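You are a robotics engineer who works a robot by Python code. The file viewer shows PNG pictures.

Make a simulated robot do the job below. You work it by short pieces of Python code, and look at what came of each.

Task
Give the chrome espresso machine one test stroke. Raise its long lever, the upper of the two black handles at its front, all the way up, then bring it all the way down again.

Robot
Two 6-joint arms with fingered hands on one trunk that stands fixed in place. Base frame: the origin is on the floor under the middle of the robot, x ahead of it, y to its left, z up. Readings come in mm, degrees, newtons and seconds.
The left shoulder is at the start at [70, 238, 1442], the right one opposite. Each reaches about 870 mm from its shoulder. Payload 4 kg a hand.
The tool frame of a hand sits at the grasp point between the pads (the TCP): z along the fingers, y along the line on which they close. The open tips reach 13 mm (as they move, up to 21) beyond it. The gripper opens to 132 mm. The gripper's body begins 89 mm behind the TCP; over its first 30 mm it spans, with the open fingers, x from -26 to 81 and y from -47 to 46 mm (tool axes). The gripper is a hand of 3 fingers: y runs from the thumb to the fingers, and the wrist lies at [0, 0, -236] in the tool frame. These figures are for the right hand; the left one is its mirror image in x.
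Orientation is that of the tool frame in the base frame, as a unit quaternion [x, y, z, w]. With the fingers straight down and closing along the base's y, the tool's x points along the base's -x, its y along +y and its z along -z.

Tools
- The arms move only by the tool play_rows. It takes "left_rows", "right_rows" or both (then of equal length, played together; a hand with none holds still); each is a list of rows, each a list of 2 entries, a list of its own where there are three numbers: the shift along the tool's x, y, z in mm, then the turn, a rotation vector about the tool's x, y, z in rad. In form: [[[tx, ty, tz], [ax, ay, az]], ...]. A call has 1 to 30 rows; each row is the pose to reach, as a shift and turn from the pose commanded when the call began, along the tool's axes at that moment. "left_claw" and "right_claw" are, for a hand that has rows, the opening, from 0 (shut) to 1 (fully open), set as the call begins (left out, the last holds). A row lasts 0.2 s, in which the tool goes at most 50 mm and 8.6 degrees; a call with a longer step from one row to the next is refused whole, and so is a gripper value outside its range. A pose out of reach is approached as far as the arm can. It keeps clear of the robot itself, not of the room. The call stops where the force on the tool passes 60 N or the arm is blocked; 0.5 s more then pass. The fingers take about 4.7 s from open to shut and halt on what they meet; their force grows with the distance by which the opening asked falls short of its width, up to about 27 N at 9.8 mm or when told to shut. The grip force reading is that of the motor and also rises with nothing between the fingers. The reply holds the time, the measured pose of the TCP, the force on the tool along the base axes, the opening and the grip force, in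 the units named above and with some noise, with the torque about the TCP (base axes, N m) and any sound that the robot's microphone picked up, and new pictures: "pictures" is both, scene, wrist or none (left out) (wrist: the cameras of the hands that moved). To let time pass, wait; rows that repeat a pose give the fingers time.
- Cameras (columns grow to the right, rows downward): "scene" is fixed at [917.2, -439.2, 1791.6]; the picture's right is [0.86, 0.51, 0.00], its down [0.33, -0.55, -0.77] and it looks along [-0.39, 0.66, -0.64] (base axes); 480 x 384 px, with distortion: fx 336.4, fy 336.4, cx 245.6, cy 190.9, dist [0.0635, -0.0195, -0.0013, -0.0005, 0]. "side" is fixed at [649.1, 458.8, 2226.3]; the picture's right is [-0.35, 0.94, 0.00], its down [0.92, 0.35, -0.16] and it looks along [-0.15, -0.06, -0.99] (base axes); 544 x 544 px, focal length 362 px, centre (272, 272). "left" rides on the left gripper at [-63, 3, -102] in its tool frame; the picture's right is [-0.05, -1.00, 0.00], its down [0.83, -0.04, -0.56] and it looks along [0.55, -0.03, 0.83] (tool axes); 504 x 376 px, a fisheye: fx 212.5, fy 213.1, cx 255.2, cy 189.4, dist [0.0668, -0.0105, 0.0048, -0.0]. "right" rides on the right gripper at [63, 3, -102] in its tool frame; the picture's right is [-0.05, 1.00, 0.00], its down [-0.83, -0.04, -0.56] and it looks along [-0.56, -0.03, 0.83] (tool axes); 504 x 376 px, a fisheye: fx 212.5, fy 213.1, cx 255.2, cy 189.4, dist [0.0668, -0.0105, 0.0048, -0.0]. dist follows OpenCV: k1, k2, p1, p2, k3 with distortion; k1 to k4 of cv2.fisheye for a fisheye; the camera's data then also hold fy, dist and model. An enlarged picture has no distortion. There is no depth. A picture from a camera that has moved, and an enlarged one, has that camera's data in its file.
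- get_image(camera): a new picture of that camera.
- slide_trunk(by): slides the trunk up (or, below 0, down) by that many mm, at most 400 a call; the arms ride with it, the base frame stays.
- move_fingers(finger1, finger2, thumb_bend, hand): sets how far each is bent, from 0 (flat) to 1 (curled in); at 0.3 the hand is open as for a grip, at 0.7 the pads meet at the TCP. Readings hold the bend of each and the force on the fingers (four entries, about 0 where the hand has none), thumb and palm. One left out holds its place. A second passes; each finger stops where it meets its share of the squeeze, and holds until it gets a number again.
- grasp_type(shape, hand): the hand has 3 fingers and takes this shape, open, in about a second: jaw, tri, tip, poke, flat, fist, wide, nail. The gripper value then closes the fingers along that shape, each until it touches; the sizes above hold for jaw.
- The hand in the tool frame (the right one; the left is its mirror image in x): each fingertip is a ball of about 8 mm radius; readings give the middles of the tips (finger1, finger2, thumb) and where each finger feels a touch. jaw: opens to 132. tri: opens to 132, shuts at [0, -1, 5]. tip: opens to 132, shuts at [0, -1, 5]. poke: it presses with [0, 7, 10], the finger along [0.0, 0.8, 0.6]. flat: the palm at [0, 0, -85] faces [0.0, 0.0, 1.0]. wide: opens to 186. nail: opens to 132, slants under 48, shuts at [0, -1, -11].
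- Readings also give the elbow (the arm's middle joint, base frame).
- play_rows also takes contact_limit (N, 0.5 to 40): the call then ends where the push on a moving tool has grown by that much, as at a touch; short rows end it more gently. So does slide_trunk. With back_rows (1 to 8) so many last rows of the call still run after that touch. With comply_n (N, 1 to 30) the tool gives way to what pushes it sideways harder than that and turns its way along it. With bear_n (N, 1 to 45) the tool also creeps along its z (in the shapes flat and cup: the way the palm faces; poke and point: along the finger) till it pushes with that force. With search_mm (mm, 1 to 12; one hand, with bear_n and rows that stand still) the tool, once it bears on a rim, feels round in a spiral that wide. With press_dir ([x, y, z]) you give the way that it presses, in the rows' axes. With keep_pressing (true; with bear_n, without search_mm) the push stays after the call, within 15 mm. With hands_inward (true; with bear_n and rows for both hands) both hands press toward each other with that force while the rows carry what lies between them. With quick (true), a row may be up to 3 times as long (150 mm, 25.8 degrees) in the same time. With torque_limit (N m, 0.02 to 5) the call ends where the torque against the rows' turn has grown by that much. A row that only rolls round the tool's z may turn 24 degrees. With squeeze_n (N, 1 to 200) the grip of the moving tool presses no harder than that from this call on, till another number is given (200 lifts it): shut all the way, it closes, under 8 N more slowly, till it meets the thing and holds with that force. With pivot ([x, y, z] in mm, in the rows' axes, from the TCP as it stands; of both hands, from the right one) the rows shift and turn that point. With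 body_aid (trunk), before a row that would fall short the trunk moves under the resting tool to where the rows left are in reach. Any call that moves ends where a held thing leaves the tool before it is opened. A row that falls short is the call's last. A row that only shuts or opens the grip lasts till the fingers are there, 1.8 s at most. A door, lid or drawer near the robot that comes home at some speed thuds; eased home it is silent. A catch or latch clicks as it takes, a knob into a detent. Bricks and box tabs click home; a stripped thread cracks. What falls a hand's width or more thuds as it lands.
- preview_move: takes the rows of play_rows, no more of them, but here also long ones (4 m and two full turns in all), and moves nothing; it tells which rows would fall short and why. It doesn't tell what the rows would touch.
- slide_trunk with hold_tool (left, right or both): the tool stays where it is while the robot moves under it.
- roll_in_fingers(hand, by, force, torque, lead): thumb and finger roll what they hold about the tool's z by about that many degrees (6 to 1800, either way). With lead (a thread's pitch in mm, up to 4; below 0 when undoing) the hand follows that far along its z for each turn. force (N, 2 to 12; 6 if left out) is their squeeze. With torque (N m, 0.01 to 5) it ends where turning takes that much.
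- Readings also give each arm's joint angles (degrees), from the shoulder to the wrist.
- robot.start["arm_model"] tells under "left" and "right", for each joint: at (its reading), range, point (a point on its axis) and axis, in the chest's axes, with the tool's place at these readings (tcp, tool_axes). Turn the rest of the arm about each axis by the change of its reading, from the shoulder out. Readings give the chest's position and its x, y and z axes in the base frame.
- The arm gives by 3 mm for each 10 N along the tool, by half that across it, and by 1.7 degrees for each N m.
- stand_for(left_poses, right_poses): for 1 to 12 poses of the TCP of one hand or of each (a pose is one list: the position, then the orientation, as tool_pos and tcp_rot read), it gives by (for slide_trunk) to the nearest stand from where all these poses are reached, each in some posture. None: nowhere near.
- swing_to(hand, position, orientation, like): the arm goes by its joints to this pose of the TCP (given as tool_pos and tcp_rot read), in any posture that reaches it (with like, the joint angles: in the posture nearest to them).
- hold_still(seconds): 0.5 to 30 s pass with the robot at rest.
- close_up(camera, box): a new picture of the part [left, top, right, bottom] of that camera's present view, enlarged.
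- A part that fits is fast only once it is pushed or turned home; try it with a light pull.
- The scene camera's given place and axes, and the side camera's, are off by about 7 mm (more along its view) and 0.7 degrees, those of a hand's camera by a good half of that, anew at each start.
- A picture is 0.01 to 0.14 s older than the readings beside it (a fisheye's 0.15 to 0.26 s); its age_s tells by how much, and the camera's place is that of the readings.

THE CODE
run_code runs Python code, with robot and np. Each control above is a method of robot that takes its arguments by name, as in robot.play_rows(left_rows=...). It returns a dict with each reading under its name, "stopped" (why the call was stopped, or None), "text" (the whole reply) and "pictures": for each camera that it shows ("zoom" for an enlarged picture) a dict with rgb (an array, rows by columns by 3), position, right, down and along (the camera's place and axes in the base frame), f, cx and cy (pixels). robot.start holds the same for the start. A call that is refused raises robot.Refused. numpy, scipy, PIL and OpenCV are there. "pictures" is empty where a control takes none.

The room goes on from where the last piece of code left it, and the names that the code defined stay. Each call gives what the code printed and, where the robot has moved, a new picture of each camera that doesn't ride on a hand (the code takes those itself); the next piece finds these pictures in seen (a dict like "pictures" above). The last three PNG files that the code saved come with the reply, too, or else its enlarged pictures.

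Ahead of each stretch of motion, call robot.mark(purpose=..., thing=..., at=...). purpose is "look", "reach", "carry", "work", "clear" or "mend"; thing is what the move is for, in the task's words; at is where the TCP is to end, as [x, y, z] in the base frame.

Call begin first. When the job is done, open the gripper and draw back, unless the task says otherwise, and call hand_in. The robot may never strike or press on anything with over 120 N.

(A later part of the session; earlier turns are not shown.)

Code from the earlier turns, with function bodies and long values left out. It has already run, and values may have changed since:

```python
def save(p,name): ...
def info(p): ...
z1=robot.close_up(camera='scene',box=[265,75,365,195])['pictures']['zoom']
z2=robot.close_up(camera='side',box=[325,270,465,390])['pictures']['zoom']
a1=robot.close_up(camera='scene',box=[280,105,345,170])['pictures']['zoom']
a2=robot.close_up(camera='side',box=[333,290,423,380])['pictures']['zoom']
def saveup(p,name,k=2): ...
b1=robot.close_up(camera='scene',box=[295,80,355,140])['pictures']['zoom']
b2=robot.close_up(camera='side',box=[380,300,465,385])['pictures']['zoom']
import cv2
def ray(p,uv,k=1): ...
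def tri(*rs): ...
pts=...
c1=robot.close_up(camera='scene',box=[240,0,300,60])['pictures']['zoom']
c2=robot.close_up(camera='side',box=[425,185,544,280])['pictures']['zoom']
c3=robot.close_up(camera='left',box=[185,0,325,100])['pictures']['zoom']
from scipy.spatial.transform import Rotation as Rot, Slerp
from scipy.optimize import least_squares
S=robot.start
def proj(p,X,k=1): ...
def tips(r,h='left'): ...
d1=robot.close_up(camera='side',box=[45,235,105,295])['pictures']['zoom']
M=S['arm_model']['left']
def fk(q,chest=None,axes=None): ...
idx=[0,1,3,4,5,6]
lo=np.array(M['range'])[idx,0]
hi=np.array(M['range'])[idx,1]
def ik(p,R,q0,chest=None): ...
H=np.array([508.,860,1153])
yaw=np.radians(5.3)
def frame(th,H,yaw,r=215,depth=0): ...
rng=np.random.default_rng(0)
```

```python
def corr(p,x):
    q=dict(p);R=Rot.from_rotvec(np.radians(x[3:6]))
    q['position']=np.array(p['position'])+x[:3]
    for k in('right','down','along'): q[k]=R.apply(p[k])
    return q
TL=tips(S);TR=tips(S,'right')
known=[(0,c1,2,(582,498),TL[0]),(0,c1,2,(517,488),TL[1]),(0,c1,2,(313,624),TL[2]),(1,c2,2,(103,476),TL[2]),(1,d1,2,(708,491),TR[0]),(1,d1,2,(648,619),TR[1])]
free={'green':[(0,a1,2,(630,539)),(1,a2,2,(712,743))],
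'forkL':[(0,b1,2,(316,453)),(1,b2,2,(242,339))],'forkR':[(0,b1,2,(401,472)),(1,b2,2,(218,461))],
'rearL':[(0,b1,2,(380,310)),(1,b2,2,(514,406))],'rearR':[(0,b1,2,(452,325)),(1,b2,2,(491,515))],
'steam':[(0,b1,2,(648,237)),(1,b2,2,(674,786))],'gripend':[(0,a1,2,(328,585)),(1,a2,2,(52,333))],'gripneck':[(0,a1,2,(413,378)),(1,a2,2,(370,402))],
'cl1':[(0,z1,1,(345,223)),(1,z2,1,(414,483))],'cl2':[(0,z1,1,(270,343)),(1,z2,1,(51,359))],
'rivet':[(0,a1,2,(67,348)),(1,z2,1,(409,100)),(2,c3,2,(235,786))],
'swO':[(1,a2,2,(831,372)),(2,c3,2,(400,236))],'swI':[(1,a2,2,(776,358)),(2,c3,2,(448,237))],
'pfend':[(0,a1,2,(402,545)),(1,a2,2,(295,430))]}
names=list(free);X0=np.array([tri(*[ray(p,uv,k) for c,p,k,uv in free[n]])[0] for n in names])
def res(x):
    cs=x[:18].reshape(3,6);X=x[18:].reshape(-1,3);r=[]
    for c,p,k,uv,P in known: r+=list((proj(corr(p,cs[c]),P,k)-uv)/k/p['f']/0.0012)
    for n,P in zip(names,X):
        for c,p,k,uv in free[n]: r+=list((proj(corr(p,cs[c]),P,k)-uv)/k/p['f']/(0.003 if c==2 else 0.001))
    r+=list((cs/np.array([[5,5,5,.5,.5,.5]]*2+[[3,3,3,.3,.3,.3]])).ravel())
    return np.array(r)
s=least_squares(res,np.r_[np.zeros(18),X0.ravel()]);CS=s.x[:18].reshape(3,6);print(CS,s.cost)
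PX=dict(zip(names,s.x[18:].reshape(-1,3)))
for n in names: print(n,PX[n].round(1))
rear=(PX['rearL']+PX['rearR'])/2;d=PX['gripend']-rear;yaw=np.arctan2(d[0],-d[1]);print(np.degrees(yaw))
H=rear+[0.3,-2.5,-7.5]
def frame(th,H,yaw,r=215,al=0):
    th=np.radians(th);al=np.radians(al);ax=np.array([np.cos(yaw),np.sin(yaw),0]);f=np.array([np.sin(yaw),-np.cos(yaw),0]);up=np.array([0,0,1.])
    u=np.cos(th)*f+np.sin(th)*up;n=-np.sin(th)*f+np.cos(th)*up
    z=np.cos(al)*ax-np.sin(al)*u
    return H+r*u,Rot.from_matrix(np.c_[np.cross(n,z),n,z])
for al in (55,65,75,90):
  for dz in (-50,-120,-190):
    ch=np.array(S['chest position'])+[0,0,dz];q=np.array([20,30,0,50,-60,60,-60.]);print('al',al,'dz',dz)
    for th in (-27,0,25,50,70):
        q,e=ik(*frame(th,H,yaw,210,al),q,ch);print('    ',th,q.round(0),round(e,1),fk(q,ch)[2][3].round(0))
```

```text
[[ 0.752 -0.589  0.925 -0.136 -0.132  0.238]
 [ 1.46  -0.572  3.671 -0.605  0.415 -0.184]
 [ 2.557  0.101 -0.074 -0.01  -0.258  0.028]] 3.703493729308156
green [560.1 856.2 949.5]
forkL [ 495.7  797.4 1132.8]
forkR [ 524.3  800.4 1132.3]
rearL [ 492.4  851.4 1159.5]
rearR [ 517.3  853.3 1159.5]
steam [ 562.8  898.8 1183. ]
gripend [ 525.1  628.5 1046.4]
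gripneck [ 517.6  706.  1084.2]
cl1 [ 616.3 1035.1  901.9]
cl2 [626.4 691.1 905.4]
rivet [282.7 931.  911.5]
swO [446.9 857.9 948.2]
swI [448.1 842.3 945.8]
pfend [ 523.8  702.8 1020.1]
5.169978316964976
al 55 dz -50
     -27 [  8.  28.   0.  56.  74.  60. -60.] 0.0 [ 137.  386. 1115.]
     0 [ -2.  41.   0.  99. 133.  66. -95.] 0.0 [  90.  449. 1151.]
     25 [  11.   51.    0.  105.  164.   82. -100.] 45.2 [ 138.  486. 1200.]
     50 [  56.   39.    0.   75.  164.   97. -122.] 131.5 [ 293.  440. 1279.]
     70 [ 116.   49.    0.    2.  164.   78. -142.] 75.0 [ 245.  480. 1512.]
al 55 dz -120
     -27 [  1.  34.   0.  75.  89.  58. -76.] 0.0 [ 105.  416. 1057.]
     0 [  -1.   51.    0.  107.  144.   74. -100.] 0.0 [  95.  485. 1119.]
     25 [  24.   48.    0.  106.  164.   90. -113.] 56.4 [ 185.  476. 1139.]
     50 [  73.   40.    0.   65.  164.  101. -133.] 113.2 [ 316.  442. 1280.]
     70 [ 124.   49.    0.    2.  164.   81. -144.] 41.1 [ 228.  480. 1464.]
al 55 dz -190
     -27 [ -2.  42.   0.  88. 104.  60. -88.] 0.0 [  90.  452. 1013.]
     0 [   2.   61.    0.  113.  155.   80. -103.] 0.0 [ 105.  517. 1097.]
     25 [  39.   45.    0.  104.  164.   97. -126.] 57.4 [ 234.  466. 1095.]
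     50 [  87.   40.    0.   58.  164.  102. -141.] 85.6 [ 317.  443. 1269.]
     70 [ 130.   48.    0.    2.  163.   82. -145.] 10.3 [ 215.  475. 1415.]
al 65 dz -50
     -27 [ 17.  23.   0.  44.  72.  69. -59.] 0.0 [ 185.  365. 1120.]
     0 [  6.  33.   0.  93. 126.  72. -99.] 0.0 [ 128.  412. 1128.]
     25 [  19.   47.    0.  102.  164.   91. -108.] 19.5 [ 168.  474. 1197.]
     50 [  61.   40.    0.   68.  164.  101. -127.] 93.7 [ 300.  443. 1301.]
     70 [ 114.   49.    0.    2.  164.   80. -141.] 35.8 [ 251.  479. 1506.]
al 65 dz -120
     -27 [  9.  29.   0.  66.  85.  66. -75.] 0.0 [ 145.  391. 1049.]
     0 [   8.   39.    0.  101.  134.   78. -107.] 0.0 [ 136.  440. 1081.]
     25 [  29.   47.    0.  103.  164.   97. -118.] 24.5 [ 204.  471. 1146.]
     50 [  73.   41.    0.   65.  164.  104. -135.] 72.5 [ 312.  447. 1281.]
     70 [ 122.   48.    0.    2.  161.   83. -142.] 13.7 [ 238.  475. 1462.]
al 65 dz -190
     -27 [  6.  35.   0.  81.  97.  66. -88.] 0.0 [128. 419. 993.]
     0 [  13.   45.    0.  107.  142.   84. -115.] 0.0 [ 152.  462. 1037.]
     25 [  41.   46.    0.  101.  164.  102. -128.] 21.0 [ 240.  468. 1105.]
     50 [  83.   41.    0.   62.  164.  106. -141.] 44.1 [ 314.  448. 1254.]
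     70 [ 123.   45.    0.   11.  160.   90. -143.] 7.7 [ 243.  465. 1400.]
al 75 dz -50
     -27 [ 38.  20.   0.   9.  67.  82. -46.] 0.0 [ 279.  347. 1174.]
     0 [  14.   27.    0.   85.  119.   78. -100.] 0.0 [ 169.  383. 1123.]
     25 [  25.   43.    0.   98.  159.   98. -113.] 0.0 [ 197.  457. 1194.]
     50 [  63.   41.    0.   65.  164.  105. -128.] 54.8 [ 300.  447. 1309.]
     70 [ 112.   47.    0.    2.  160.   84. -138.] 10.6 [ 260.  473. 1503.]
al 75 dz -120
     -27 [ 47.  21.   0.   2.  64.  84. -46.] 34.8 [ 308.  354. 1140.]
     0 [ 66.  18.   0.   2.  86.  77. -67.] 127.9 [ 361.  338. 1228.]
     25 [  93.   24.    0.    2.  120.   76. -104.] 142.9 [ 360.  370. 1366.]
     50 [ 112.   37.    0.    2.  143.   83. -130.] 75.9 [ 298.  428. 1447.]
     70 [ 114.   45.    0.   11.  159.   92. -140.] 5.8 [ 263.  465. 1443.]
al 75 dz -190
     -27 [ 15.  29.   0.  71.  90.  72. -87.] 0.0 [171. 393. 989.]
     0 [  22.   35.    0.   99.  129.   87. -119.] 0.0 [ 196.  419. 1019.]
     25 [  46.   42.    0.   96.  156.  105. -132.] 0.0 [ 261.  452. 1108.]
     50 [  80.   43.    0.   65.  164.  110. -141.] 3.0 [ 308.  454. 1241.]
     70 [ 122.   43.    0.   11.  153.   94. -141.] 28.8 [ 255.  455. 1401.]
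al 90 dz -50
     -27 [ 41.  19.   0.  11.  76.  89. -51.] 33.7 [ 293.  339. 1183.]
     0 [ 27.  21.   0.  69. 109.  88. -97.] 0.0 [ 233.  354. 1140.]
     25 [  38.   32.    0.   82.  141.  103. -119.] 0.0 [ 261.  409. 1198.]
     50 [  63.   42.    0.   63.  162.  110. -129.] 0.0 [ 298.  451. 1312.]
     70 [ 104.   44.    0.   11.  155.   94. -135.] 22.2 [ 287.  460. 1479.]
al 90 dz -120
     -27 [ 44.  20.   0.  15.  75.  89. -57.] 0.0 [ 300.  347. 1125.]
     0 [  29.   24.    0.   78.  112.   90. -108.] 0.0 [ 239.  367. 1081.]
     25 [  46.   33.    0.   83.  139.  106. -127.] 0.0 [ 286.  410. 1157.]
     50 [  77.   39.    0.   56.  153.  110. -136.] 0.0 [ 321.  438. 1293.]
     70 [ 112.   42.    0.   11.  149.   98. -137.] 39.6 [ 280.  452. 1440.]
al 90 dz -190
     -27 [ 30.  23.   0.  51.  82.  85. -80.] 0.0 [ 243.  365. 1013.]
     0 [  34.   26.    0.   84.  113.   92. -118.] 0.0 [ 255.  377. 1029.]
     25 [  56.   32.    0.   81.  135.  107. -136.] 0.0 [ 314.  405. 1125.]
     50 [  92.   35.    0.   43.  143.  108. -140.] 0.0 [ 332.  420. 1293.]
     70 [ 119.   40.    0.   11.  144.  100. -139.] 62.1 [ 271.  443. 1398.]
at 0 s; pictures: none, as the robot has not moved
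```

```python
print(H)
for al in (80,85,90):
  for dz in (-100,-125,-150):
    ch=np.array(S['chest position'])+[0,0,dz];print('al',al,'dz',dz)
    for th in (-29,-26,10,35,45,55,62):
        q,e=ik(*frame(th,H,yaw,215,al),np.array([30+max(th,0)*.6,30,0,70,110+th*.7,90,-100.]),ch);print('    ',th,q.round(0),round(e,1))
def show_path(qa,qb,ch,n=11):
    for s in np.linspace(0,1,n):
        q=np.array(qa)*(1-s)+np.array(qb)*s;p,R,P=fk(q,ch)
        print(round(s,2),'tcp',p.round(0),'z',R.apply([0,0,1]).round(2),'y',R.apply([0,1,0]).round(2),'wrist',P[5].round(0),'elbow',P[3].round(0))
ch=np.array(S['chest position'])+[0,0,-125]
pg,Rg=frame(-26,H,yaw,215,85)
pp=pg+Rg.apply([60,0,-35])
qp,e=ik(pp,Rg,[30,25,0,60,80,80,-70],ch);print(pp,qp,e)
show_path(S['left_joint angles'],qp,ch)
```

```text
[ 505.139  849.889 1151.98 ]
al 80 dz -100
     -29 [ 31.  21.   0.  29.  72.  82. -59.] 0.0
     -26 [ 26.  21.   0.  42.  78.  79. -67.] 0.0
     10 [  25.   31.    0.   94.  132.   92. -116.] 0.0
     35 [  46.   43.    0.   89.  163.  109. -126.] 0.0
     45 [  61.   42.    0.   75.  164.  110. -131.] 13.8
     55 [  78.   42.    0.   55.  164.  108. -136.] 17.5
     62 [  90.   44.    0.   39.  164.  104. -138.] 8.1
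al 80 dz -125
     -29 [ 26.  22.   0.  42.  76.  80. -67.] 0.0
     -26 [ 23.  23.   0.  51.  81.  78. -74.] 0.0
     10 [  27.   32.    0.   95.  133.   93. -119.] 0.0
     35 [  50.   42.    0.   88.  161.  110. -129.] 0.0
     45 [  64.   43.    0.   75.  164.  111. -133.] 5.8
     55 [  80.   43.    0.   56.  164.  109. -138.] 7.1
     62 [  93.   43.    0.   40.  163.  105. -140.] 0.0
al 80 dz -150
     -29 [ 23.  24.   0.  51.  79.  78. -73.] 0.0
     -26 [ 21.  24.   0.  58.  84.  77. -79.] 0.0
     10 [  29.   32.    0.   96.  133.   95. -122.] 0.0
     35 [  54.   41.    0.   86.  158.  110. -132.] 0.0
     45 [  67.   42.    0.   74.  163.  112. -136.] 0.0
     55 [  83.   42.    0.   55.  162.  110. -139.] 0.0
     62 [ 101.   41.    0.   32.  157.  103. -140.] 0.0
al 85 dz -100
     -29 [ 42.  20.   0.  11.  71.  88. -52.] 5.5
     -26 [ 34.  20.   0.  30.  77.  85. -63.] 0.0
     10 [  29.   28.    0.   88.  127.   94. -116.] 0.0
     35 [  50.   39.    0.   84.  155.  110. -128.] 0.0
     45 [  62.   42.    0.   73.  162.  112. -132.] 0.0
     55 [  77.   43.    0.   56.  163.  110. -136.] 0.0
     62 [  93.   42.    0.   35.  159.  104. -138.] 0.0
al 85 dz -125
     -29 [ 34.  21.   0.  29.  74.  85. -62.] 0.0
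     -26 [ 29.  21.   0.  42.  80.  83. -70.] 0.0
     10 [  31.   29.    0.   90.  127.   95. -119.] 0.0
     35 [  54.   38.    0.   82.  153.  110. -131.] 0.0
     45 [  66.   40.    0.   71.  158.  112. -135.] 0.0
     55 [  82.   41.    0.   52.  159.  109. -138.] 0.0
     62 [ 102.   40.    0.   25.  153.  101. -138.] 0.0
al 85 dz -150
     -29 [ 29.  22.   0.  42.  77.  83. -70.] 0.0
     -26 [ 26.  22.   0.  51.  82.  82. -76.] 0.0
     10 [  33.   29.    0.   91.  128.   96. -123.] 0.0
     35 [  58.   37.    0.   81.  150.  111. -134.] 0.0
     45 [  71.   39.    0.   68.  155.  112. -137.] 0.0
     55 [  88.   39.    0.   47.  154.  108. -140.] 0.0
     62 [ 114.   39.    0.   11.  145.   96. -136.] 3.5
al 90 dz -100
     -29 [ 43.  19.   0.  11.  73.  90. -53.] 17.4
     -26 [ 45.  19.   0.  11.  75.  90. -54.] 5.1
     10 [  33.   26.    0.   83.  122.   96. -116.] 0.0
     35 [  54.   36.    0.   78.  148.  110. -129.] 0.0
     45 [  66.   39.    0.   67.  154.  112. -133.] 0.0
     55 [  82.   40.    0.   47.  155.  109. -136.] 0.0
     62 [ 108.   39.    0.   11.  146.   96. -133.] 1.3
al 90 dz -125
     -29 [ 45.  20.   0.  11.  73.  91. -54.] 5.5
     -26 [ 37.  20.   0.  29.  78.  88. -65.] 0.0
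     10 [  35.   26.    0.   84.  123.   97. -119.] 0.0
     35 [  58.   35.    0.   77.  146.  111. -132.] 0.0
     45 [  70.   37.    0.   64.  151.  112. -136.] 0.0
     55 [  88.   38.    0.   43.  151.  108. -138.] 0.0
     62 [ 110.   38.    0.   11.  144.   97. -134.] 8.1
al 90 dz -150
     -29 [ 38.  21.   0.  28.  76.  88. -65.] 0.0
     -26 [ 33.  21.   0.  41.  80.  86. -73.] 0.0
     10 [  37.   27.    0.   85.  122.   98. -122.] 0.0
     35 [  62.   35.    0.   75.  144.  111. -135.] 0.0
     45 [  75.   36.    0.   61.  148.  112. -138.] 0.0
     55 [  94.   37.    0.   36.  147.  106. -138.] 0.0
     62 [ 113.   38.    0.   11.  142.   98. -135.] 15.4
[ 462.386  625.244 1044.738] [ 12.254  21.267   0.     64.501  83.908  86.626 -77.842] 5.457906196359105e-13
0.0 tcp [ 259.  810. 1257.] z [ 0.  0. -1.] y [-0.  1.  0.] wrist [ 258.  809. 1493.] elbow [ 108.  542. 1416.]
0.1 tcp [ 322.  753. 1189.] z [ 0.24 -0.29 -0.92] y [ 0.01  0.95 -0.3 ] wrist [ 265.  823. 1408.] elbow [ 103.  553. 1370.]
0.2 tcp [ 378.  689. 1157.] z [ 0.43 -0.56 -0.7 ] y [ 0.06  0.8  -0.6 ] wrist [ 276.  822. 1323.] elbow [ 100.  558. 1322.]
0.3 tcp [ 423.  630. 1157.] z [ 0.56 -0.75 -0.36] y [ 0.16  0.52 -0.84] wrist [ 291.  806. 1242.] elbow [ 101.  555. 1274.]
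0.4 tcp [ 453.  589. 1177.] z [ 0.6  -0.8   0.04] y [ 0.28  0.16 -0.95] wrist [ 310.  778. 1167.] elbow [ 104.  545. 1228.]
0.5 tcp [ 467.  572. 1205.] z [ 0.57 -0.69  0.44] y [ 0.4  -0.24 -0.89] wrist [ 333.  737. 1100.] elbow [ 110.  527. 1183.]
0.6 tcp [ 468.  579. 1224.] z [ 0.47 -0.45  0.76] y [ 0.48 -0.6  -0.64] wrist [ 358.  685. 1044.] elbow [ 118.  503. 1143.]
0.7 tcp [ 462.  600. 1221.] z [ 0.33 -0.1   0.94] y [ 0.49 -0.83 -0.26] wrist [384. 625. 999.] elbow [ 128.  473. 1106.]
0.8 tcp [ 455.  626. 1188.] z [0.18 0.29 0.94] y [ 0.41 -0.89  0.19] wrist [411. 558. 966.] elbow [ 139.  438. 1075.]
0.9 tcp [ 453.  639. 1127.] z [0.07 0.64 0.76] y [ 0.25 -0.75  0.61] wrist [437. 486. 947.] elbow [ 151.  398. 1050.]
1.0 tcp [ 462.  625. 1045.] z [0.01 0.9  0.44] y [ 0.04 -0.44  0.9 ] wrist [461. 413. 941.] elbow [ 163.  354. 1032.]
at 0 s; pictures: none, as the robot has not moved
```

```python
def frame(th,H,yaw,r=215,al=80):
    th=np.radians(th);al=np.radians(al);ax=np.array([np.cos(yaw),np.sin(yaw),0]);f=np.array([np.sin(yaw),-np.cos(yaw),0]);up=np.array([0,0,1.])
    u=np.cos(th)*f+np.sin(th)*up;n=np.sin(th)*f-np.cos(th)*up   # fingers below, thumb on top
    z=np.cos(al)*ax-np.sin(al)*u
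    return H+r*u,Rot.from_matrix(np.c_[np.cross(n,z),n,z])
for al in (70,80):
  for dz in (-90,-130):
    ch=np.array(S['chest position'])+[0,0,dz];print('al',al,'dz',dz)
    for th in (-29,-26,10,35,45,55,62,68):
        q,e=ik(*frame(th,H,yaw,215,al),np.array([30+max(th,0)*.6,30,0,70,-70+th*.7,-90,-100.]),ch);print('    ',th,q.round(0),round(e,1))
# back obstacles
for n,uv in {'binFR':(815,225),'binFL':(15,110),'binBR':(948,148)}.items():
    o,d=ray(corr(c1,CS[0]),uv,2)
    print(n,[(o+d*(y-o[1])/d[1]).round(0) for y in (1050,1100,1200)])
def segd(P,a,b):
    a=np.array(a,float);b=np.array(b,float);t=np.clip((P-a)@(b-a)/((b-a)@(b-a)),0,1);return np.linalg.norm(P-a-t[:,None]*(b-a),axis=1)
def boxd(P,l,h): return np.linalg.norm(np.maximum(np.maximum(np.array(l)-P,P-np.array(h)),0),axis=1)
def clear(q,ch,op=75):
    p,R,J=fk(q,ch)
    P=np.r_[p+R.apply([[0,op,5],[0,-op,5],[0,0,-110],[-70,0,-105],[0,0,-170]]),[J[5],(J[5]+J[3])/2,J[3]]];rad=np.array([20,12,48,28,45,62,55,65])
    d=np.min([boxd(P,[415,800,900],[590,975,1230]),boxd(P,[410,700,900],[625,975,950]),segd(P,H,PX['gripend'])-14,boxd(P,[-200,650,0],[1400,1300,905]),boxd(P,[-100,1050,900],[420,1300,1400]),boxd(P,[420,1080,900],[1300,1300,1280]),boxd(P,[0,850,900],[260,1100,1110])],axis=0)-rad
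    return d.min(),p,R
ch0=np.array(S['chest position']);ch1=ch0+[0,0,-130];q0=np.array(S['left_joint angles'])
pg,Rg=frame(-26,H,yaw,215,80);pp,_=frame(-26,H,yaw,280,80)
print('pre',pp,ik(pp,Rg,[30,25,0,50,-100,-80,-70],ch1))
best=[]
for k in range(2500):
    qm=np.array([rng.uniform(-30,50),rng.uniform(15,70),0,rng.uniform(50,125),rng.uniform(-130,-10),rng.uniform(-85,-28),rng.uniform(-165,-40)])
    pm,Rm,_=fk(qm,ch0)
    if not(1150<pm[2]<1400 and pm[1]<720 and pm[0]<680): continue
    o=[clear(q0+(qm-q0)*s,ch0) for s in np.linspace(0,1,11)]
    c=min(min(x[0] for x in o),clear(qm,ch1)[0]+25)
    P=np.array([x[1] for x in o]);L=np.linalg.norm(np.diff(P,axis=0),axis=1).sum()+130+np.linalg.norm(pm-[0,0,130]-pp)
    A=np.degrees(sum((o[i+1][2]*o[i][2].inv()).magnitude() for i in range(10))+(Rg*Rm.inv()).magnitude())
    dev=segd(P,P[0],P[-1]).max()
    if c>55: best.append((L+A*1.5,L,A,c,dev,P[:,2].min()-pm[2],qm,pm,Rm.apply([0,0,1])))
best.sort(key=lambda x:x[0])
for b in best[:10]: print(np.round(b[:6]),b[6].round(0),b[7].round(0),b[8].round(2))
```

```text
al 70 dz -90
     -29 [  19.   24.    0.   46. -106.  -72.  -63.] 0.0
     -26 [  16.   24.    0.   55. -100.  -71.  -70.] 0.0
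     10 [  16.   38.    0.  102.  -38.  -87. -112.] 0.0
     35 [  35.   54.    0.   98.    1. -103. -115.] 0.0
     45 [  46.   56.    0.   89.   10. -105. -119.] 0.0
     55 [  60.   55.    0.   75.   12. -106. -126.] 0.0
     62 [  72.   53.    0.   61.    9. -106. -132.] 0.0
     68 [  86.   51.    0.   45.    3. -103. -138.] 0.0
al 70 dz -130
     -29 [  14.   26.    0.   59. -100.  -70.  -73.] 0.0
     -26 [ 12.  27.   0.  66. -94. -70. -78.] 0.0
     10 [  19.   40.    0.  104.  -35.  -90. -116.] 0.0
     35 [  42.   52.    0.   96.   -2. -106. -121.] 0.0
     45 [  55.   53.    0.   86.    4. -108. -126.] 0.0
     55 [  70.   51.    0.   70.    4. -109. -132.] 0.0
     62 [  83.   50.    0.   55.    0. -107. -137.] 0.0
     68 [  99.   48.    0.   34.   -8. -101. -141.] 0.0
al 80 dz -90
     -29 [  36.   20.    0.   18. -110.  -84.  -53.] 0.0
     -26 [  27.   21.    0.   38. -103.  -80.  -65.] 0.0
     10 [  24.   30.    0.   93.  -49.  -91. -115.] 0.0
     35 [  44.   43.    0.   89.  -16. -108. -124.] 0.0
     45 [  56.   46.    0.   79.   -9. -110. -128.] 0.0
     55 [  70.   47.    0.   64.   -7. -110. -133.] 0.0
     62 [  83.   46.    0.   47.  -10. -106. -137.] 0.0
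     68 [ 110.   44.    0.   11.  -24.  -92. -138.] 0.2
al 80 dz -130
     -29 [  25.   23.    0.   44. -103.  -79.  -68.] 0.0
     -26 [ 22.  23.   0.  53. -98. -78. -75.] 0.0
     10 [  27.   32.    0.   95.  -47.  -94. -120.] 0.0
     35 [  51.   42.    0.   87.  -20. -110. -130.] 0.0
     45 [  63.   44.    0.   76.  -14. -112. -133.] 0.0
     55 [  79.   44.    0.   59.  -14. -110. -137.] 0.0
     62 [  95.   43.    0.   38.  -18. -105. -140.] 0.0
     68 [ 115.   43.    0.   11.  -27.  -94. -138.] 11.6
binFR [array([ 274., 1050., 1421.]), array([ 253., 1100., 1408.]), array([ 209., 1200., 1383.])]
binFL [array([ -38., 1050., 1421.]), array([ -70., 1100., 1409.]), array([-135., 1200., 1384.])]
binBR [array([ 318., 1050., 1449.]), array([ 298., 1100., 1437.]), array([ 258., 1200., 1414.])]
pre [ 527.816  599.25  1029.236] (array([  22.496,   16.002,    0.   ,   50.67 , -103.89 ,  -82.543,
        -73.667]), np.float64(7.354357094041442e-13))
[1189.  848.  227.   66.   71.  -21.] [  16.   57.    0.   92.  -11.  -51. -112.] [ 620.  686. 1341.] [ 0.71  0.7  -0.09]
[1230.  868.  241.   59.   84.  -70.] [ 13.  62.   0.  90. -24. -46. -75.] [ 606.  719. 1388.] [0.69 0.72 0.12]
[1231.  913.  212.   81.  100.  -60.] [  11.   63.    0.  106.  -10.  -58. -148.] [ 606.  626. 1385.] [ 0.75  0.66 -0.02]
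[1234.  899.  223.   70.  107.  -39.] [  24.   46.    0.   97.  -23.  -75. -146.] [ 584.  669. 1351.] [ 0.46  0.87 -0.15]
[1235.  889.  231.   65.  117.  -19.] [  14.   59.    0.  102.  -13.  -76. -111.] [ 554.  683. 1346.] [ 0.49  0.86 -0.15]
[1281.  924.  238.   81.   98.  -62.] [  14.   62.    0.  105.  -10.  -66. -101.] [ 590.  648. 1391.] [ 0.67  0.74 -0.05]
[1320.  958.  241.   93.  127.  -59.] [  37.   48.    0.   90.  -13.  -80. -147.] [ 588.  702. 1397.] [ 0.42  0.86 -0.28]
[1372.  973.  267.   69.  140.  -75.] [  49.   33.    0.   77.  -33.  -82. -113.] [ 619.  680. 1392.] [ 0.28  0.91 -0.31]
at 0 s; pictures: none, as the robot has not moved
```

```python
pg,Rg=frame(-26,H,yaw,215,75)
_,Rm=frame(0,H,yaw,215,52);pm=np.array([575.,615,1300])
qm,e=ik(pm,Rm,[14,55,0,98,-18,-62,-112],ch0);print(qm,e)
show_path(q0,qm,ch0)
print([round(clear(q0+(qm-q0)*s,ch0)[0]) for s in np.linspace(0,1,11)])
```

```text
[  10.681   40.486    0.     103.521  -38.2    -68.125 -112.483] 3.604325669634555e-13
0.0 tcp [ 259.  810. 1382.] z [ 0.  0. -1.] y [-0.  1.  0.] wrist [ 258.  809. 1618.] elbow [ 108.  542. 1541.]
0.1 tcp [ 339.  822. 1319.] z [ 0.23  0.06 -0.97] y [0.04 1.   0.07] wrist [ 284.  808. 1549.] elbow [ 103.  551. 1505.]
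0.2 tcp [ 424.  811. 1277.] z [ 0.48  0.07 -0.87] y [0.02 1.   0.1 ] wrist [ 311.  794. 1483.] elbow [ 101.  557. 1468.]
0.3 tcp [ 504.  785. 1257.] z [ 0.7   0.07 -0.71] y [-0.04  1.    0.07] wrist [ 338.  768. 1425.] elbow [ 100.  558. 1431.]
0.4 tcp [ 569.  751. 1260.] z [ 0.87  0.08 -0.49] y [-0.11  0.99 -0.03] wrist [ 364.  731. 1375.] elbow [ 102.  554. 1394.]
0.5 tcp [ 615.  718. 1277.] z [ 0.96  0.13 -0.24] y [-0.18  0.96 -0.2 ] wrist [ 388.  686. 1335.] elbow [ 105.  546. 1358.]
0.6 tcp [ 640.  690. 1301.] z [ 0.97  0.23 -0.02] y [-0.22  0.89 -0.41] wrist [ 410.  635. 1306.] elbow [ 110.  534. 1323.]
0.7 tcp [ 643.  671. 1322.] z [0.91 0.38 0.14] y [-0.22  0.75 -0.63] wrist [ 428.  580. 1289.] elbow [ 117.  517. 1290.]
0.8 tcp [ 630.  656. 1330.] z [0.81 0.56 0.2 ] y [-0.17  0.54 -0.82] wrist [ 440.  524. 1283.] elbow [ 125.  497. 1260.]
0.9 tcp [ 606.  640. 1322.] z [0.67 0.72 0.15] y [-0.09  0.29 -0.95] wrist [ 447.  469. 1287.] elbow [ 135.  473. 1233.]
1.0 tcp [ 575.  615. 1300.] z [ 0.54  0.84 -0.  ] y [ 0. -0. -1.] wrist [ 447.  416. 1300.] elbow [ 145.  445. 1209.]
[145, 95, 30, 9, 5, 17, 50, 74, 93, 118, 141]
at 0 s; pictures: none, as the robot has not moved
```

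```python
for pm in ([580,640,1340],[580,640,1380],[560,650,1380],[600,650,1360]):
  for th,al in ((0,45),(10,45),(10,55)):
    _,Rm=frame(th,H,yaw,215,al)
    qm,e=ik(np.array(pm,float),Rm,[14,55,0,98,-18,-62,-112],ch0)
    o=[clear(q0+(qm-q0)*s,ch0) for s in np.linspace(0,1,21)];P=np.array([x[1] for x in o])
    print(pm,th,al,qm.round(0),round(e),'clear',round(min(x[0] for x in o)),'sink',round(P[:,2].min()-min(pm[2],1382)),'dev',round(segd(P,P[0],P[-1]).max()))
```

```text
[580, 640, 1340] 0 45 [   7.   56.    0.  105.  -23.  -64. -107.] 0 clear 50 sink -41 dev 107
[580, 640, 1340] 10 45 [  10.   59.    0.  106.  -12.  -68. -105.] 0 clear 68 sink -22 dev 101
[580, 640, 1340] 10 55 [  20.   45.    0.  102.  -23.  -76. -116.] 0 clear 55 sink -38 dev 115
[580, 640, 1380] 0 45 [  11.   60.    0.  107.  -18.  -67. -111.] 0 clear 71 sink -62 dev 110
[580, 640, 1380] 10 45 [  14.   62.    0.  108.   -7.  -71. -109.] 0 clear 85 sink -48 dev 104
[580, 640, 1380] 10 55 [  25.   47.    0.  103.  -20.  -79. -121.] 0 clear 70 sink -65 dev 121
[560, 650, 1380] 0 45 [  1.  73.   0. 110. -13. -69. -97.] 0 clear 89 sink -45 dev 102
[560, 650, 1380] 10 45 [  3.  78.   0. 110.  -0. -71. -93.] 0 clear 103 sink -30 dev 113
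[560, 650, 1380] 10 55 [  20.   54.    0.  107.  -15.  -81. -115.] 0 clear 80 sink -54 dev 120
[600, 650, 1360] 0 45 [  15.   53.    0.  101.  -22.  -62. -114.] 0 clear 55 sink -56 dev 104
[600, 650, 1360] 10 45 [  17.   55.    0.  102.  -11.  -66. -113.] 0 clear 71 sink -39 dev 94
[600, 650, 1360] 10 55 [  27.   43.    0.   97.  -24.  -74. -121.] 0 clear 59 sink -54 dev 113
at 0 s; pictures: none, as the robot has not moved
```

```python
pm=np.array([580.,640,1345]);_,Rm=frame(10,H,yaw,215,46)
qm,e=ik(pm,Rm,[14,55,0,98,-18,-62,-112],ch0)
robot.mark(purpose='reach',thing='long lever of the espresso machine',at=pg.round(0).tolist())
def brief(r):
    for k in ('stopped','t','left_tool_pos','left_tcp_rot','left_ft_force','left_torque','left_grip_width','left_finger forces','left_fingertips','left_joint angles','chest position'): print(k,r.get(k))
r=robot.swing_to(hand='left',position=pm.tolist(),orientation=Rm.as_quat().tolist(),like=qm.tolist());brief(r)
if r['stopped'] is None and np.linalg.norm(np.array(r['left_tool_pos'])-pm)<15:
    r=robot.slide_trunk(by=float(1332-r['chest position'][2]));brief(r)
w1=robot.get_image(camera='left')['pictures']['left'];saveup(w1,'w1.png')
```

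```text
stopped None
t 5.9
left_tool_pos [580.7, 638.5, 1344.3]
left_tcp_rot [0.721, -0.21, 0.262, -0.606]
left_ft_force [-0.2, -0.2, 0.0]
left_torque [0.0, -0.03, 0.02]
left_grip_width 131.9
left_finger forces [0.1, 0.0, 0.1, 0.1, 0.1, 0.1]
left_fingertips [[-11.9, 73.1, 4.9], [11.9, 74.3, 5.4], [-0.1, -75.2, 4.5]]
left_joint angles [-30.7, 120.0, 0.0, 107.6, 12.1, -69.8, -44.7]
chest position [3.8, 1.5, 1440.9]
stopped None
t 7.8
left_tool_pos [579.8, 639.8, 1236.0]
left_tcp_rot [0.721, -0.21, 0.262, -0.606]
left_ft_force [0.3, 0.2, 0.0]
left_torque [0.03, 0.02, -0.04]
left_grip_width 131.9
left_finger forces [0.1, 0.0, 0.1, 0.0, 0.0, 0.0]
left_fingertips [[-11.9, 73.1, 4.9], [11.9, 74.3, 5.4], [-0.1, -75.2, 4.5]]
left_joint angles [-30.9, 120.1, 0.0, 107.5, 12.2, -69.7, -44.5]
chest position [3.7, 2.0, 1333.2]
at 8 s; pictures: scene, side, w1.png
```

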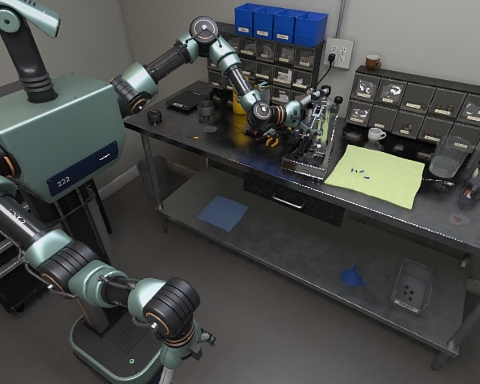

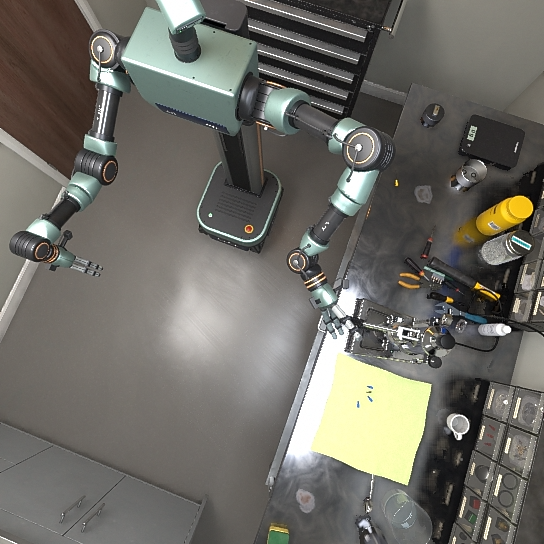

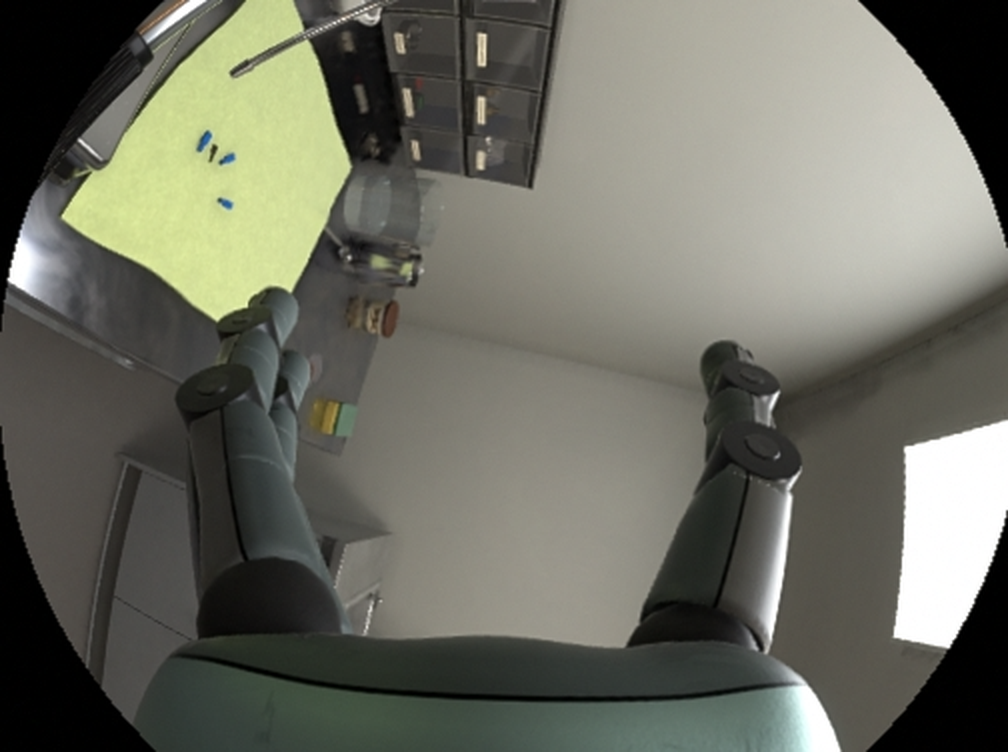

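```python
qc=np.array(r['left_joint angles']);ch=np.array(r['chest position'])
pp,Rg=frame(-26,H,yaw,290,75)
qp,e=ik(pp,Rg,[20,20,0,60,-100,-80,-75],ch);print(pp,qp,e)
show_path(qc,qp,ch)
print([round(clear(qc+(qp-qc)*s,ch)[0]) for s in np.linspace(0,1,21)])
def rows_from(p0,R0,poses):
    return [[R0.inv().apply(p-p0).tolist(),(R0.inv()*R).as_rotvec().tolist()] for p,R in poses]
pc=np.array(r['left_tool_pos']);Rc=Rot.from_quat(r['left_tcp_rot'])
print(robot.preview_move(left_rows=rows_from(pc,Rc,[(pp,Rg)]))['text'])
for al in (60,68):
  for dz in (-260,-300):
    c=ch0+[0,0,dz];print('al',al,'dz',dz)
    for th in (-29,-26,10,35,45,55,62):
        q,e=ik(*frame(th,H,yaw,215,al),np.array([-30+th,130,0,90,0,-80,-45.]),c);print('    ',th,q.round(0),round(e,1),fk(q,c)[2][3].round(0))
```

```text
[ 528.626  590.299 1024.852] [  19.656   15.257    0.      50.54  -105.915  -79.544  -70.899] 3.2863761201854644e-13
0.0 tcp [ 576.  638. 1238.] z [ 0.63  0.77 -0.13] y [ 0.02 -0.18 -0.98] wrist [ 427.  457. 1269.] elbow [ 178.  515. 1456.]
0.1 tcp [ 561.  697. 1276.] z [0.59 0.81 0.03] y [ 0.17 -0.09 -0.98] wrist [ 422.  506. 1270.] elbow [ 144.  539. 1417.]
0.2 tcp [ 530.  751. 1295.] z [0.5  0.85 0.16] y [ 0.28  0.01 -0.96] wrist [ 412.  550. 1258.] elbow [ 116.  554. 1371.]
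0.3 tcp [ 492.  794. 1293.] z [0.39 0.88 0.26] y [ 0.34  0.12 -0.93] wrist [ 400.  585. 1232.] elbow [  97.  558. 1318.]
0.4 tcp [ 456.  822. 1271.] z [0.27 0.9  0.33] y [ 0.35  0.22 -0.91] wrist [ 391.  609. 1194.] elbow [  87.  551. 1264.]
0.5 tcp [ 428.  832. 1233.] z [0.17 0.91 0.37] y [ 0.32  0.3  -0.9 ] wrist [ 387.  617. 1146.] elbow [  88.  534. 1210.]
0.6 tcp [ 414.  823. 1185.] z [0.1  0.91 0.39] y [ 0.26  0.36 -0.9 ] wrist [ 391.  607. 1092.] elbow [  98.  507. 1160.]
0.7 tcp [ 418.  794. 1134.] z [0.06 0.91 0.41] y [ 0.17  0.39 -0.9 ] wrist [ 404.  578. 1038.] elbow [ 117.  471. 1117.]
0.8 tcp [ 441.  745. 1086.] z [0.06 0.91 0.41] y [ 0.09  0.41 -0.91] wrist [426. 530. 988.] elbow [ 142.  427. 1084.]
0.9 tcp [ 479.  677. 1048.] z [0.1  0.9  0.42] y [ 0.01  0.42 -0.91] wrist [455. 463. 949.] elbow [ 172.  376. 1062.]
1.0 tcp [ 529.  590. 1025.] z [0.18 0.89 0.42] y [-0.04  0.44 -0.9 ] wrist [486. 380. 925.] elbow [ 202.  322. 1052.]
[88, 94, 86, 54, 24, -4, -20, -20, -20, -20, -20, -20, -20, -20, -20, -20, 0, 19, 12, 13, 39]
left hand would fall short: row 1 (row 1: joint 1, 2 at its end (1 is at the shoulder); short by 129.0 mm and 27.0 degrees; another posture of the arm reaches the last pose; with body_aid the robot looks for a place from which the rows are in reach)
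left fingertips at the last pose, as now bent (base frame): [[515.0, 630.0, 962.0], [539.0, 626.0, 959.0], [533.0, 562.0, 1094.0]]
al 60 dz -260
     -29 [ -66.  134.    0.   95.    9. -106.  -36.] 7.5 [ 284.  470. 1245.]
     -26 [ -64.  134.    0.   96.   11. -105.  -36.] 0.0 [ 285.  466. 1254.]
     10 [-14. 124.   0. 112.  33. -82. -60.] 0.0 [ 143.  504. 1349.]
     35 [ -0. 129.   0.  93.  71. -65. -83.] 0.0 [ 102.  485. 1386.]
     45 [ -2. 132.   0.  78.  91. -62. -98.] 0.0 [ 109.  474. 1398.]
     55 [ -10.  135.    0.   57.  114.  -64. -115.] 0.0 [ 139.  463. 1402.]
     62 [ -23.  137.    0.   33.  133.  -71. -130.] 0.0 [ 189.  454. 1389.]
al 60 dz -300
     -29 [ -59.  130.    0.   97.    4. -105.  -42.] 0.0 [ 264.  482. 1224.]
     -26 [ -55.  129.    0.  100.    5. -104.  -44.] 0.0 [ 253.  485. 1236.]
     10 [-10. 127.   0. 111.  37. -80. -65.] 0.0 [ 132.  495. 1326.]
     35 [ -1. 135.   0.  87.  79. -63. -89.] 0.0 [ 104.  465. 1367.]
     45 [  -5.  137.    0.   71.   99.  -62. -104.] 0.0 [ 119.  454. 1375.]
     55 [ -15.  140.    0.   46.  122.  -67. -122.] 0.0 [ 163.  444. 1371.]
     62 [ -35.  141.    0.   11.  144.  -81. -139.] 7.9 [ 237.  439. 1331.]
al 68 dz -260
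     -29 [ -66.  138.    0.   93.   20. -107.  -34.] 22.8 [ 300.  452. 1252.]
     -26 [ -66.  140.    0.   93.   24. -106.  -33.] 8.5 [ 308.  442. 1256.]
     10 [-22. 136.   0. 107.  46. -82. -53.] 0.0 [ 184.  460. 1386.]
     35 [ -8. 137.   0.  87.  80. -67. -83.] 0.0 [ 134.  455. 1411.]
     45 [-10. 139.   0.  71.  98. -66. -99.] 0.0 [ 143.  449. 1414.]
     55 [ -20.  140.    0.   47.  119.  -70. -118.] 0.0 [ 181.  442. 1405.]
     62 [ -39.  141.    0.   11.  141.  -83. -136.] 6.6 [ 252.  437. 1358.]
al 68 dz -300
     -29 [ -64.  139.    0.   92.   20. -107.  -36.] 0.0 [ 300.  449. 1220.]
     -26 [ -60.  138.    0.   95.   21. -106.  -37.] 0.0 [ 293.  451. 1235.]
     10 [-17. 138.   0. 105.  49. -81. -59.] 0.0 [ 170.  453. 1360.]
     35 [ -8. 141.   0.  81.  86. -67. -89.] 0.0 [ 136.  438. 1385.]
     45 [ -13.  143.    0.   63.  105.  -68. -106.] 0.0 [ 155.  432. 1384.]
     55 [ -27.  144.    0.   30.  128.  -76. -127.] 0.0 [ 215.  425. 1360.]
     62 [ -36.  143.    0.   11.  139.  -84. -136.] 24.4 [ 246.  430. 1331.]
at 8 s; pictures: scene, side
```

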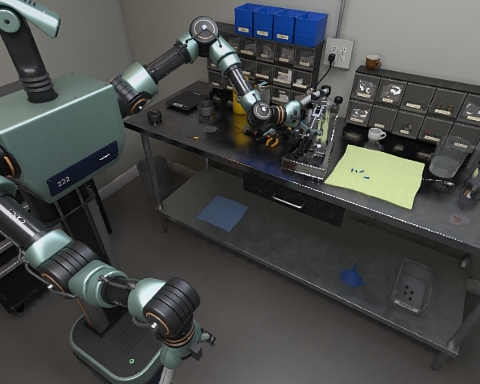

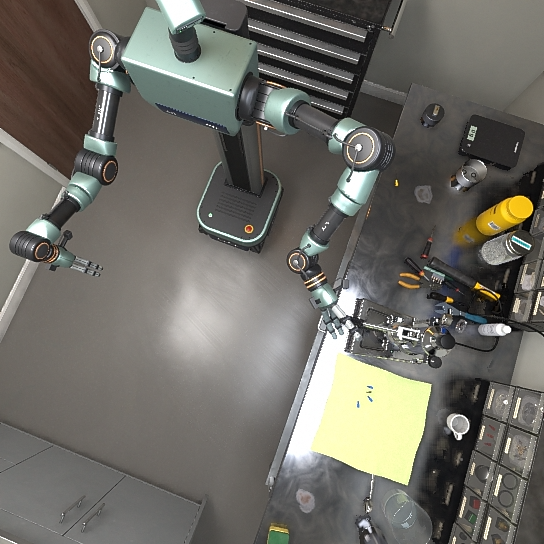

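```python
AL=60;D=170;up=np.array([0,0,1.])
axh=np.array([np.cos(yaw),np.sin(yaw),0])
pg,Rg=frame(-26,H,yaw,215,AL);pp=frame(-26,H,yaw,250,AL)[0]-60*axh
print(pp,ik(pp+D*up,Rg,[-55,135,0,100,10,-100,-40],ch))
def path(p0,R0,p1,R1,n):
    s=np.linspace(0,1,n+1)[1:];s=0.5*s+0.5*(3*s**2-2*s**3);sl=Slerp([0,1],Rot.concatenate([R0,R1]))
    return [(p0+(p1-p0)*t,sl(min(t,1))) for t in s]
P1=path(pc,Rc,pp+D*up,Rg,8)
stroke=[(frame(t,H,yaw,215,AL)[0]+D*up,frame(t,H,yaw,215,AL)[1]) for t in [-26,-29]+list(range(-20,71,5))]
print(robot.preview_move(left_rows=rows_from(pc,Rc,P1+stroke))['text'])
```

```text
[ 465.631  620.698 1042.387] (array([ -56.719,  124.556,    0.   ,  111.121,   -0.058, -115.   ,
        -42.946]), np.float64(6.646134920934417))
left hand would fall short: row 8, 28, 29 (row 8: joint 5 at its end (1 is at the shoulder); short by 6.0 mm and 2.0 degrees; the last pose is in reach with the trunk moved by 100.0 mm; with body_aid the robot looks for a place from which the rows are in reach)
left fingertips at the last pose, as now bent (base frame): [[510.0, 709.0, 1489.0], [531.0, 707.0, 1501.0], [506.0, 847.0, 1547.0]]
at 8 s; pictures: scene, side
```

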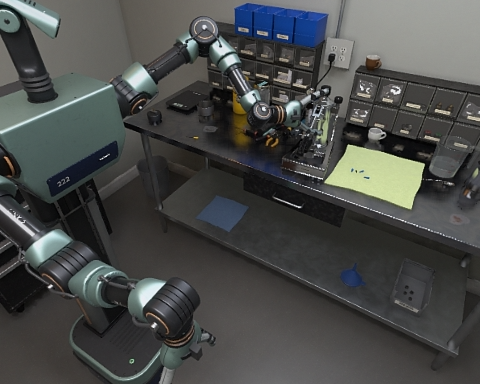

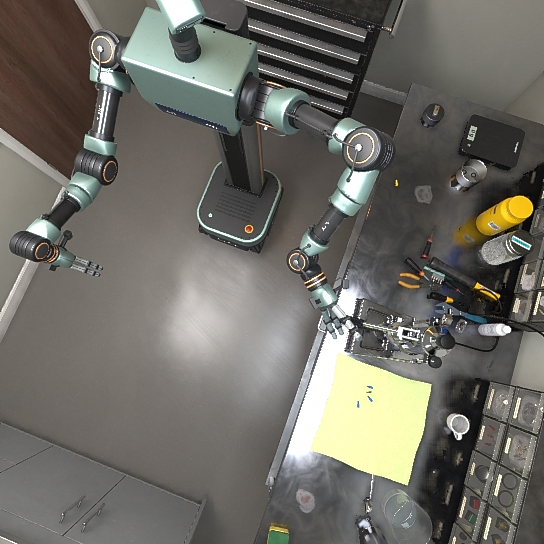

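```python
_,Rp=frame(-17,H,yaw,215,57)
print(ik(pp+D*up,Rp,[-55,135,0,100,10,-100,-40],ch))
P1=path(pc,Rc,pp+D*up,Rp,7)
r=robot.play_rows(left_rows=rows_from(pc,Rc,P1),left_claw=0.52);brief(r)
w2=robot.get_image(camera='left')['pictures']['left'];saveup(w2,'w2.png')
uv=proj(w2,H);print(uv,proj(w2,PX['gripend']))
w2z=robot.close_up(camera='left',box=[int(max(0,uv[0]-90)),0,int(max(0,uv[0]-90))+140,140])['pictures']['zoom'];saveup(w2z,'w2z.png')
if r['stopped'] is None and np.linalg.norm(np.array(r['left_tool_pos'])-pp-D*up)<6:
    r=robot.slide_trunk(by=-D);brief(r)
w3=robot.get_image(camera='left')['pictures']['left'];saveup(w3,'w3.png')
```

```text
(array([ -47.509,  115.894,    0.   ,  117.099,   -5.505, -109.12 ,
        -48.586]), np.float64(4.660493448762471e-13))
stopped None
t 9.8
left_tool_pos [465.7, 618.6, 1214.4]
left_tcp_rot [-0.58, 0.203, -0.131, 0.778]
left_ft_force [0.1, 0.7, 0.7]
left_torque [0.04, 0.02, 0.0]
left_grip_width 68.3
left_finger forces [0.0, 0.0, 0.0, 0.0, 0.0, 0.1]
left_fingertips [[-11.5, 41.0, 5.3], [12.1, 41.4, 5.2], [-0.3, -44.2, 4.1]]
left_joint angles [-46.7, 115.0, 0.0, 118.2, -6.2, -110.0, -50.0]
chest position [3.9, 1.9, 1333.2]
[167.165  67.712] [ 78.498 249.349]
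stopped None
t 12.4
left_tool_pos [465.1, 617.9, 1044.0]
left_tcp_rot [-0.58, 0.203, -0.131, 0.778]
left_ft_force [-0.1, -0.3, 0.3]
left_torque [0.02, 0.02, 0.01]
left_grip_width 68.1
left_finger forces [0.0, 0.1, 0.0, 0.0, 0.1, 0.1]
left_fingertips [[-12.1, 41.3, 5.3], [12.1, 41.6, 5.2], [0.2, -42.8, 4.6]]
left_joint angles [-46.6, 115.1, 0.0, 118.1, -6.1, -109.9, -50.0]
chest position [2.3, 1.1, 1163.8]
at 12 s; pictures: scene, side, w2.png, w2z.png, w3.png
```

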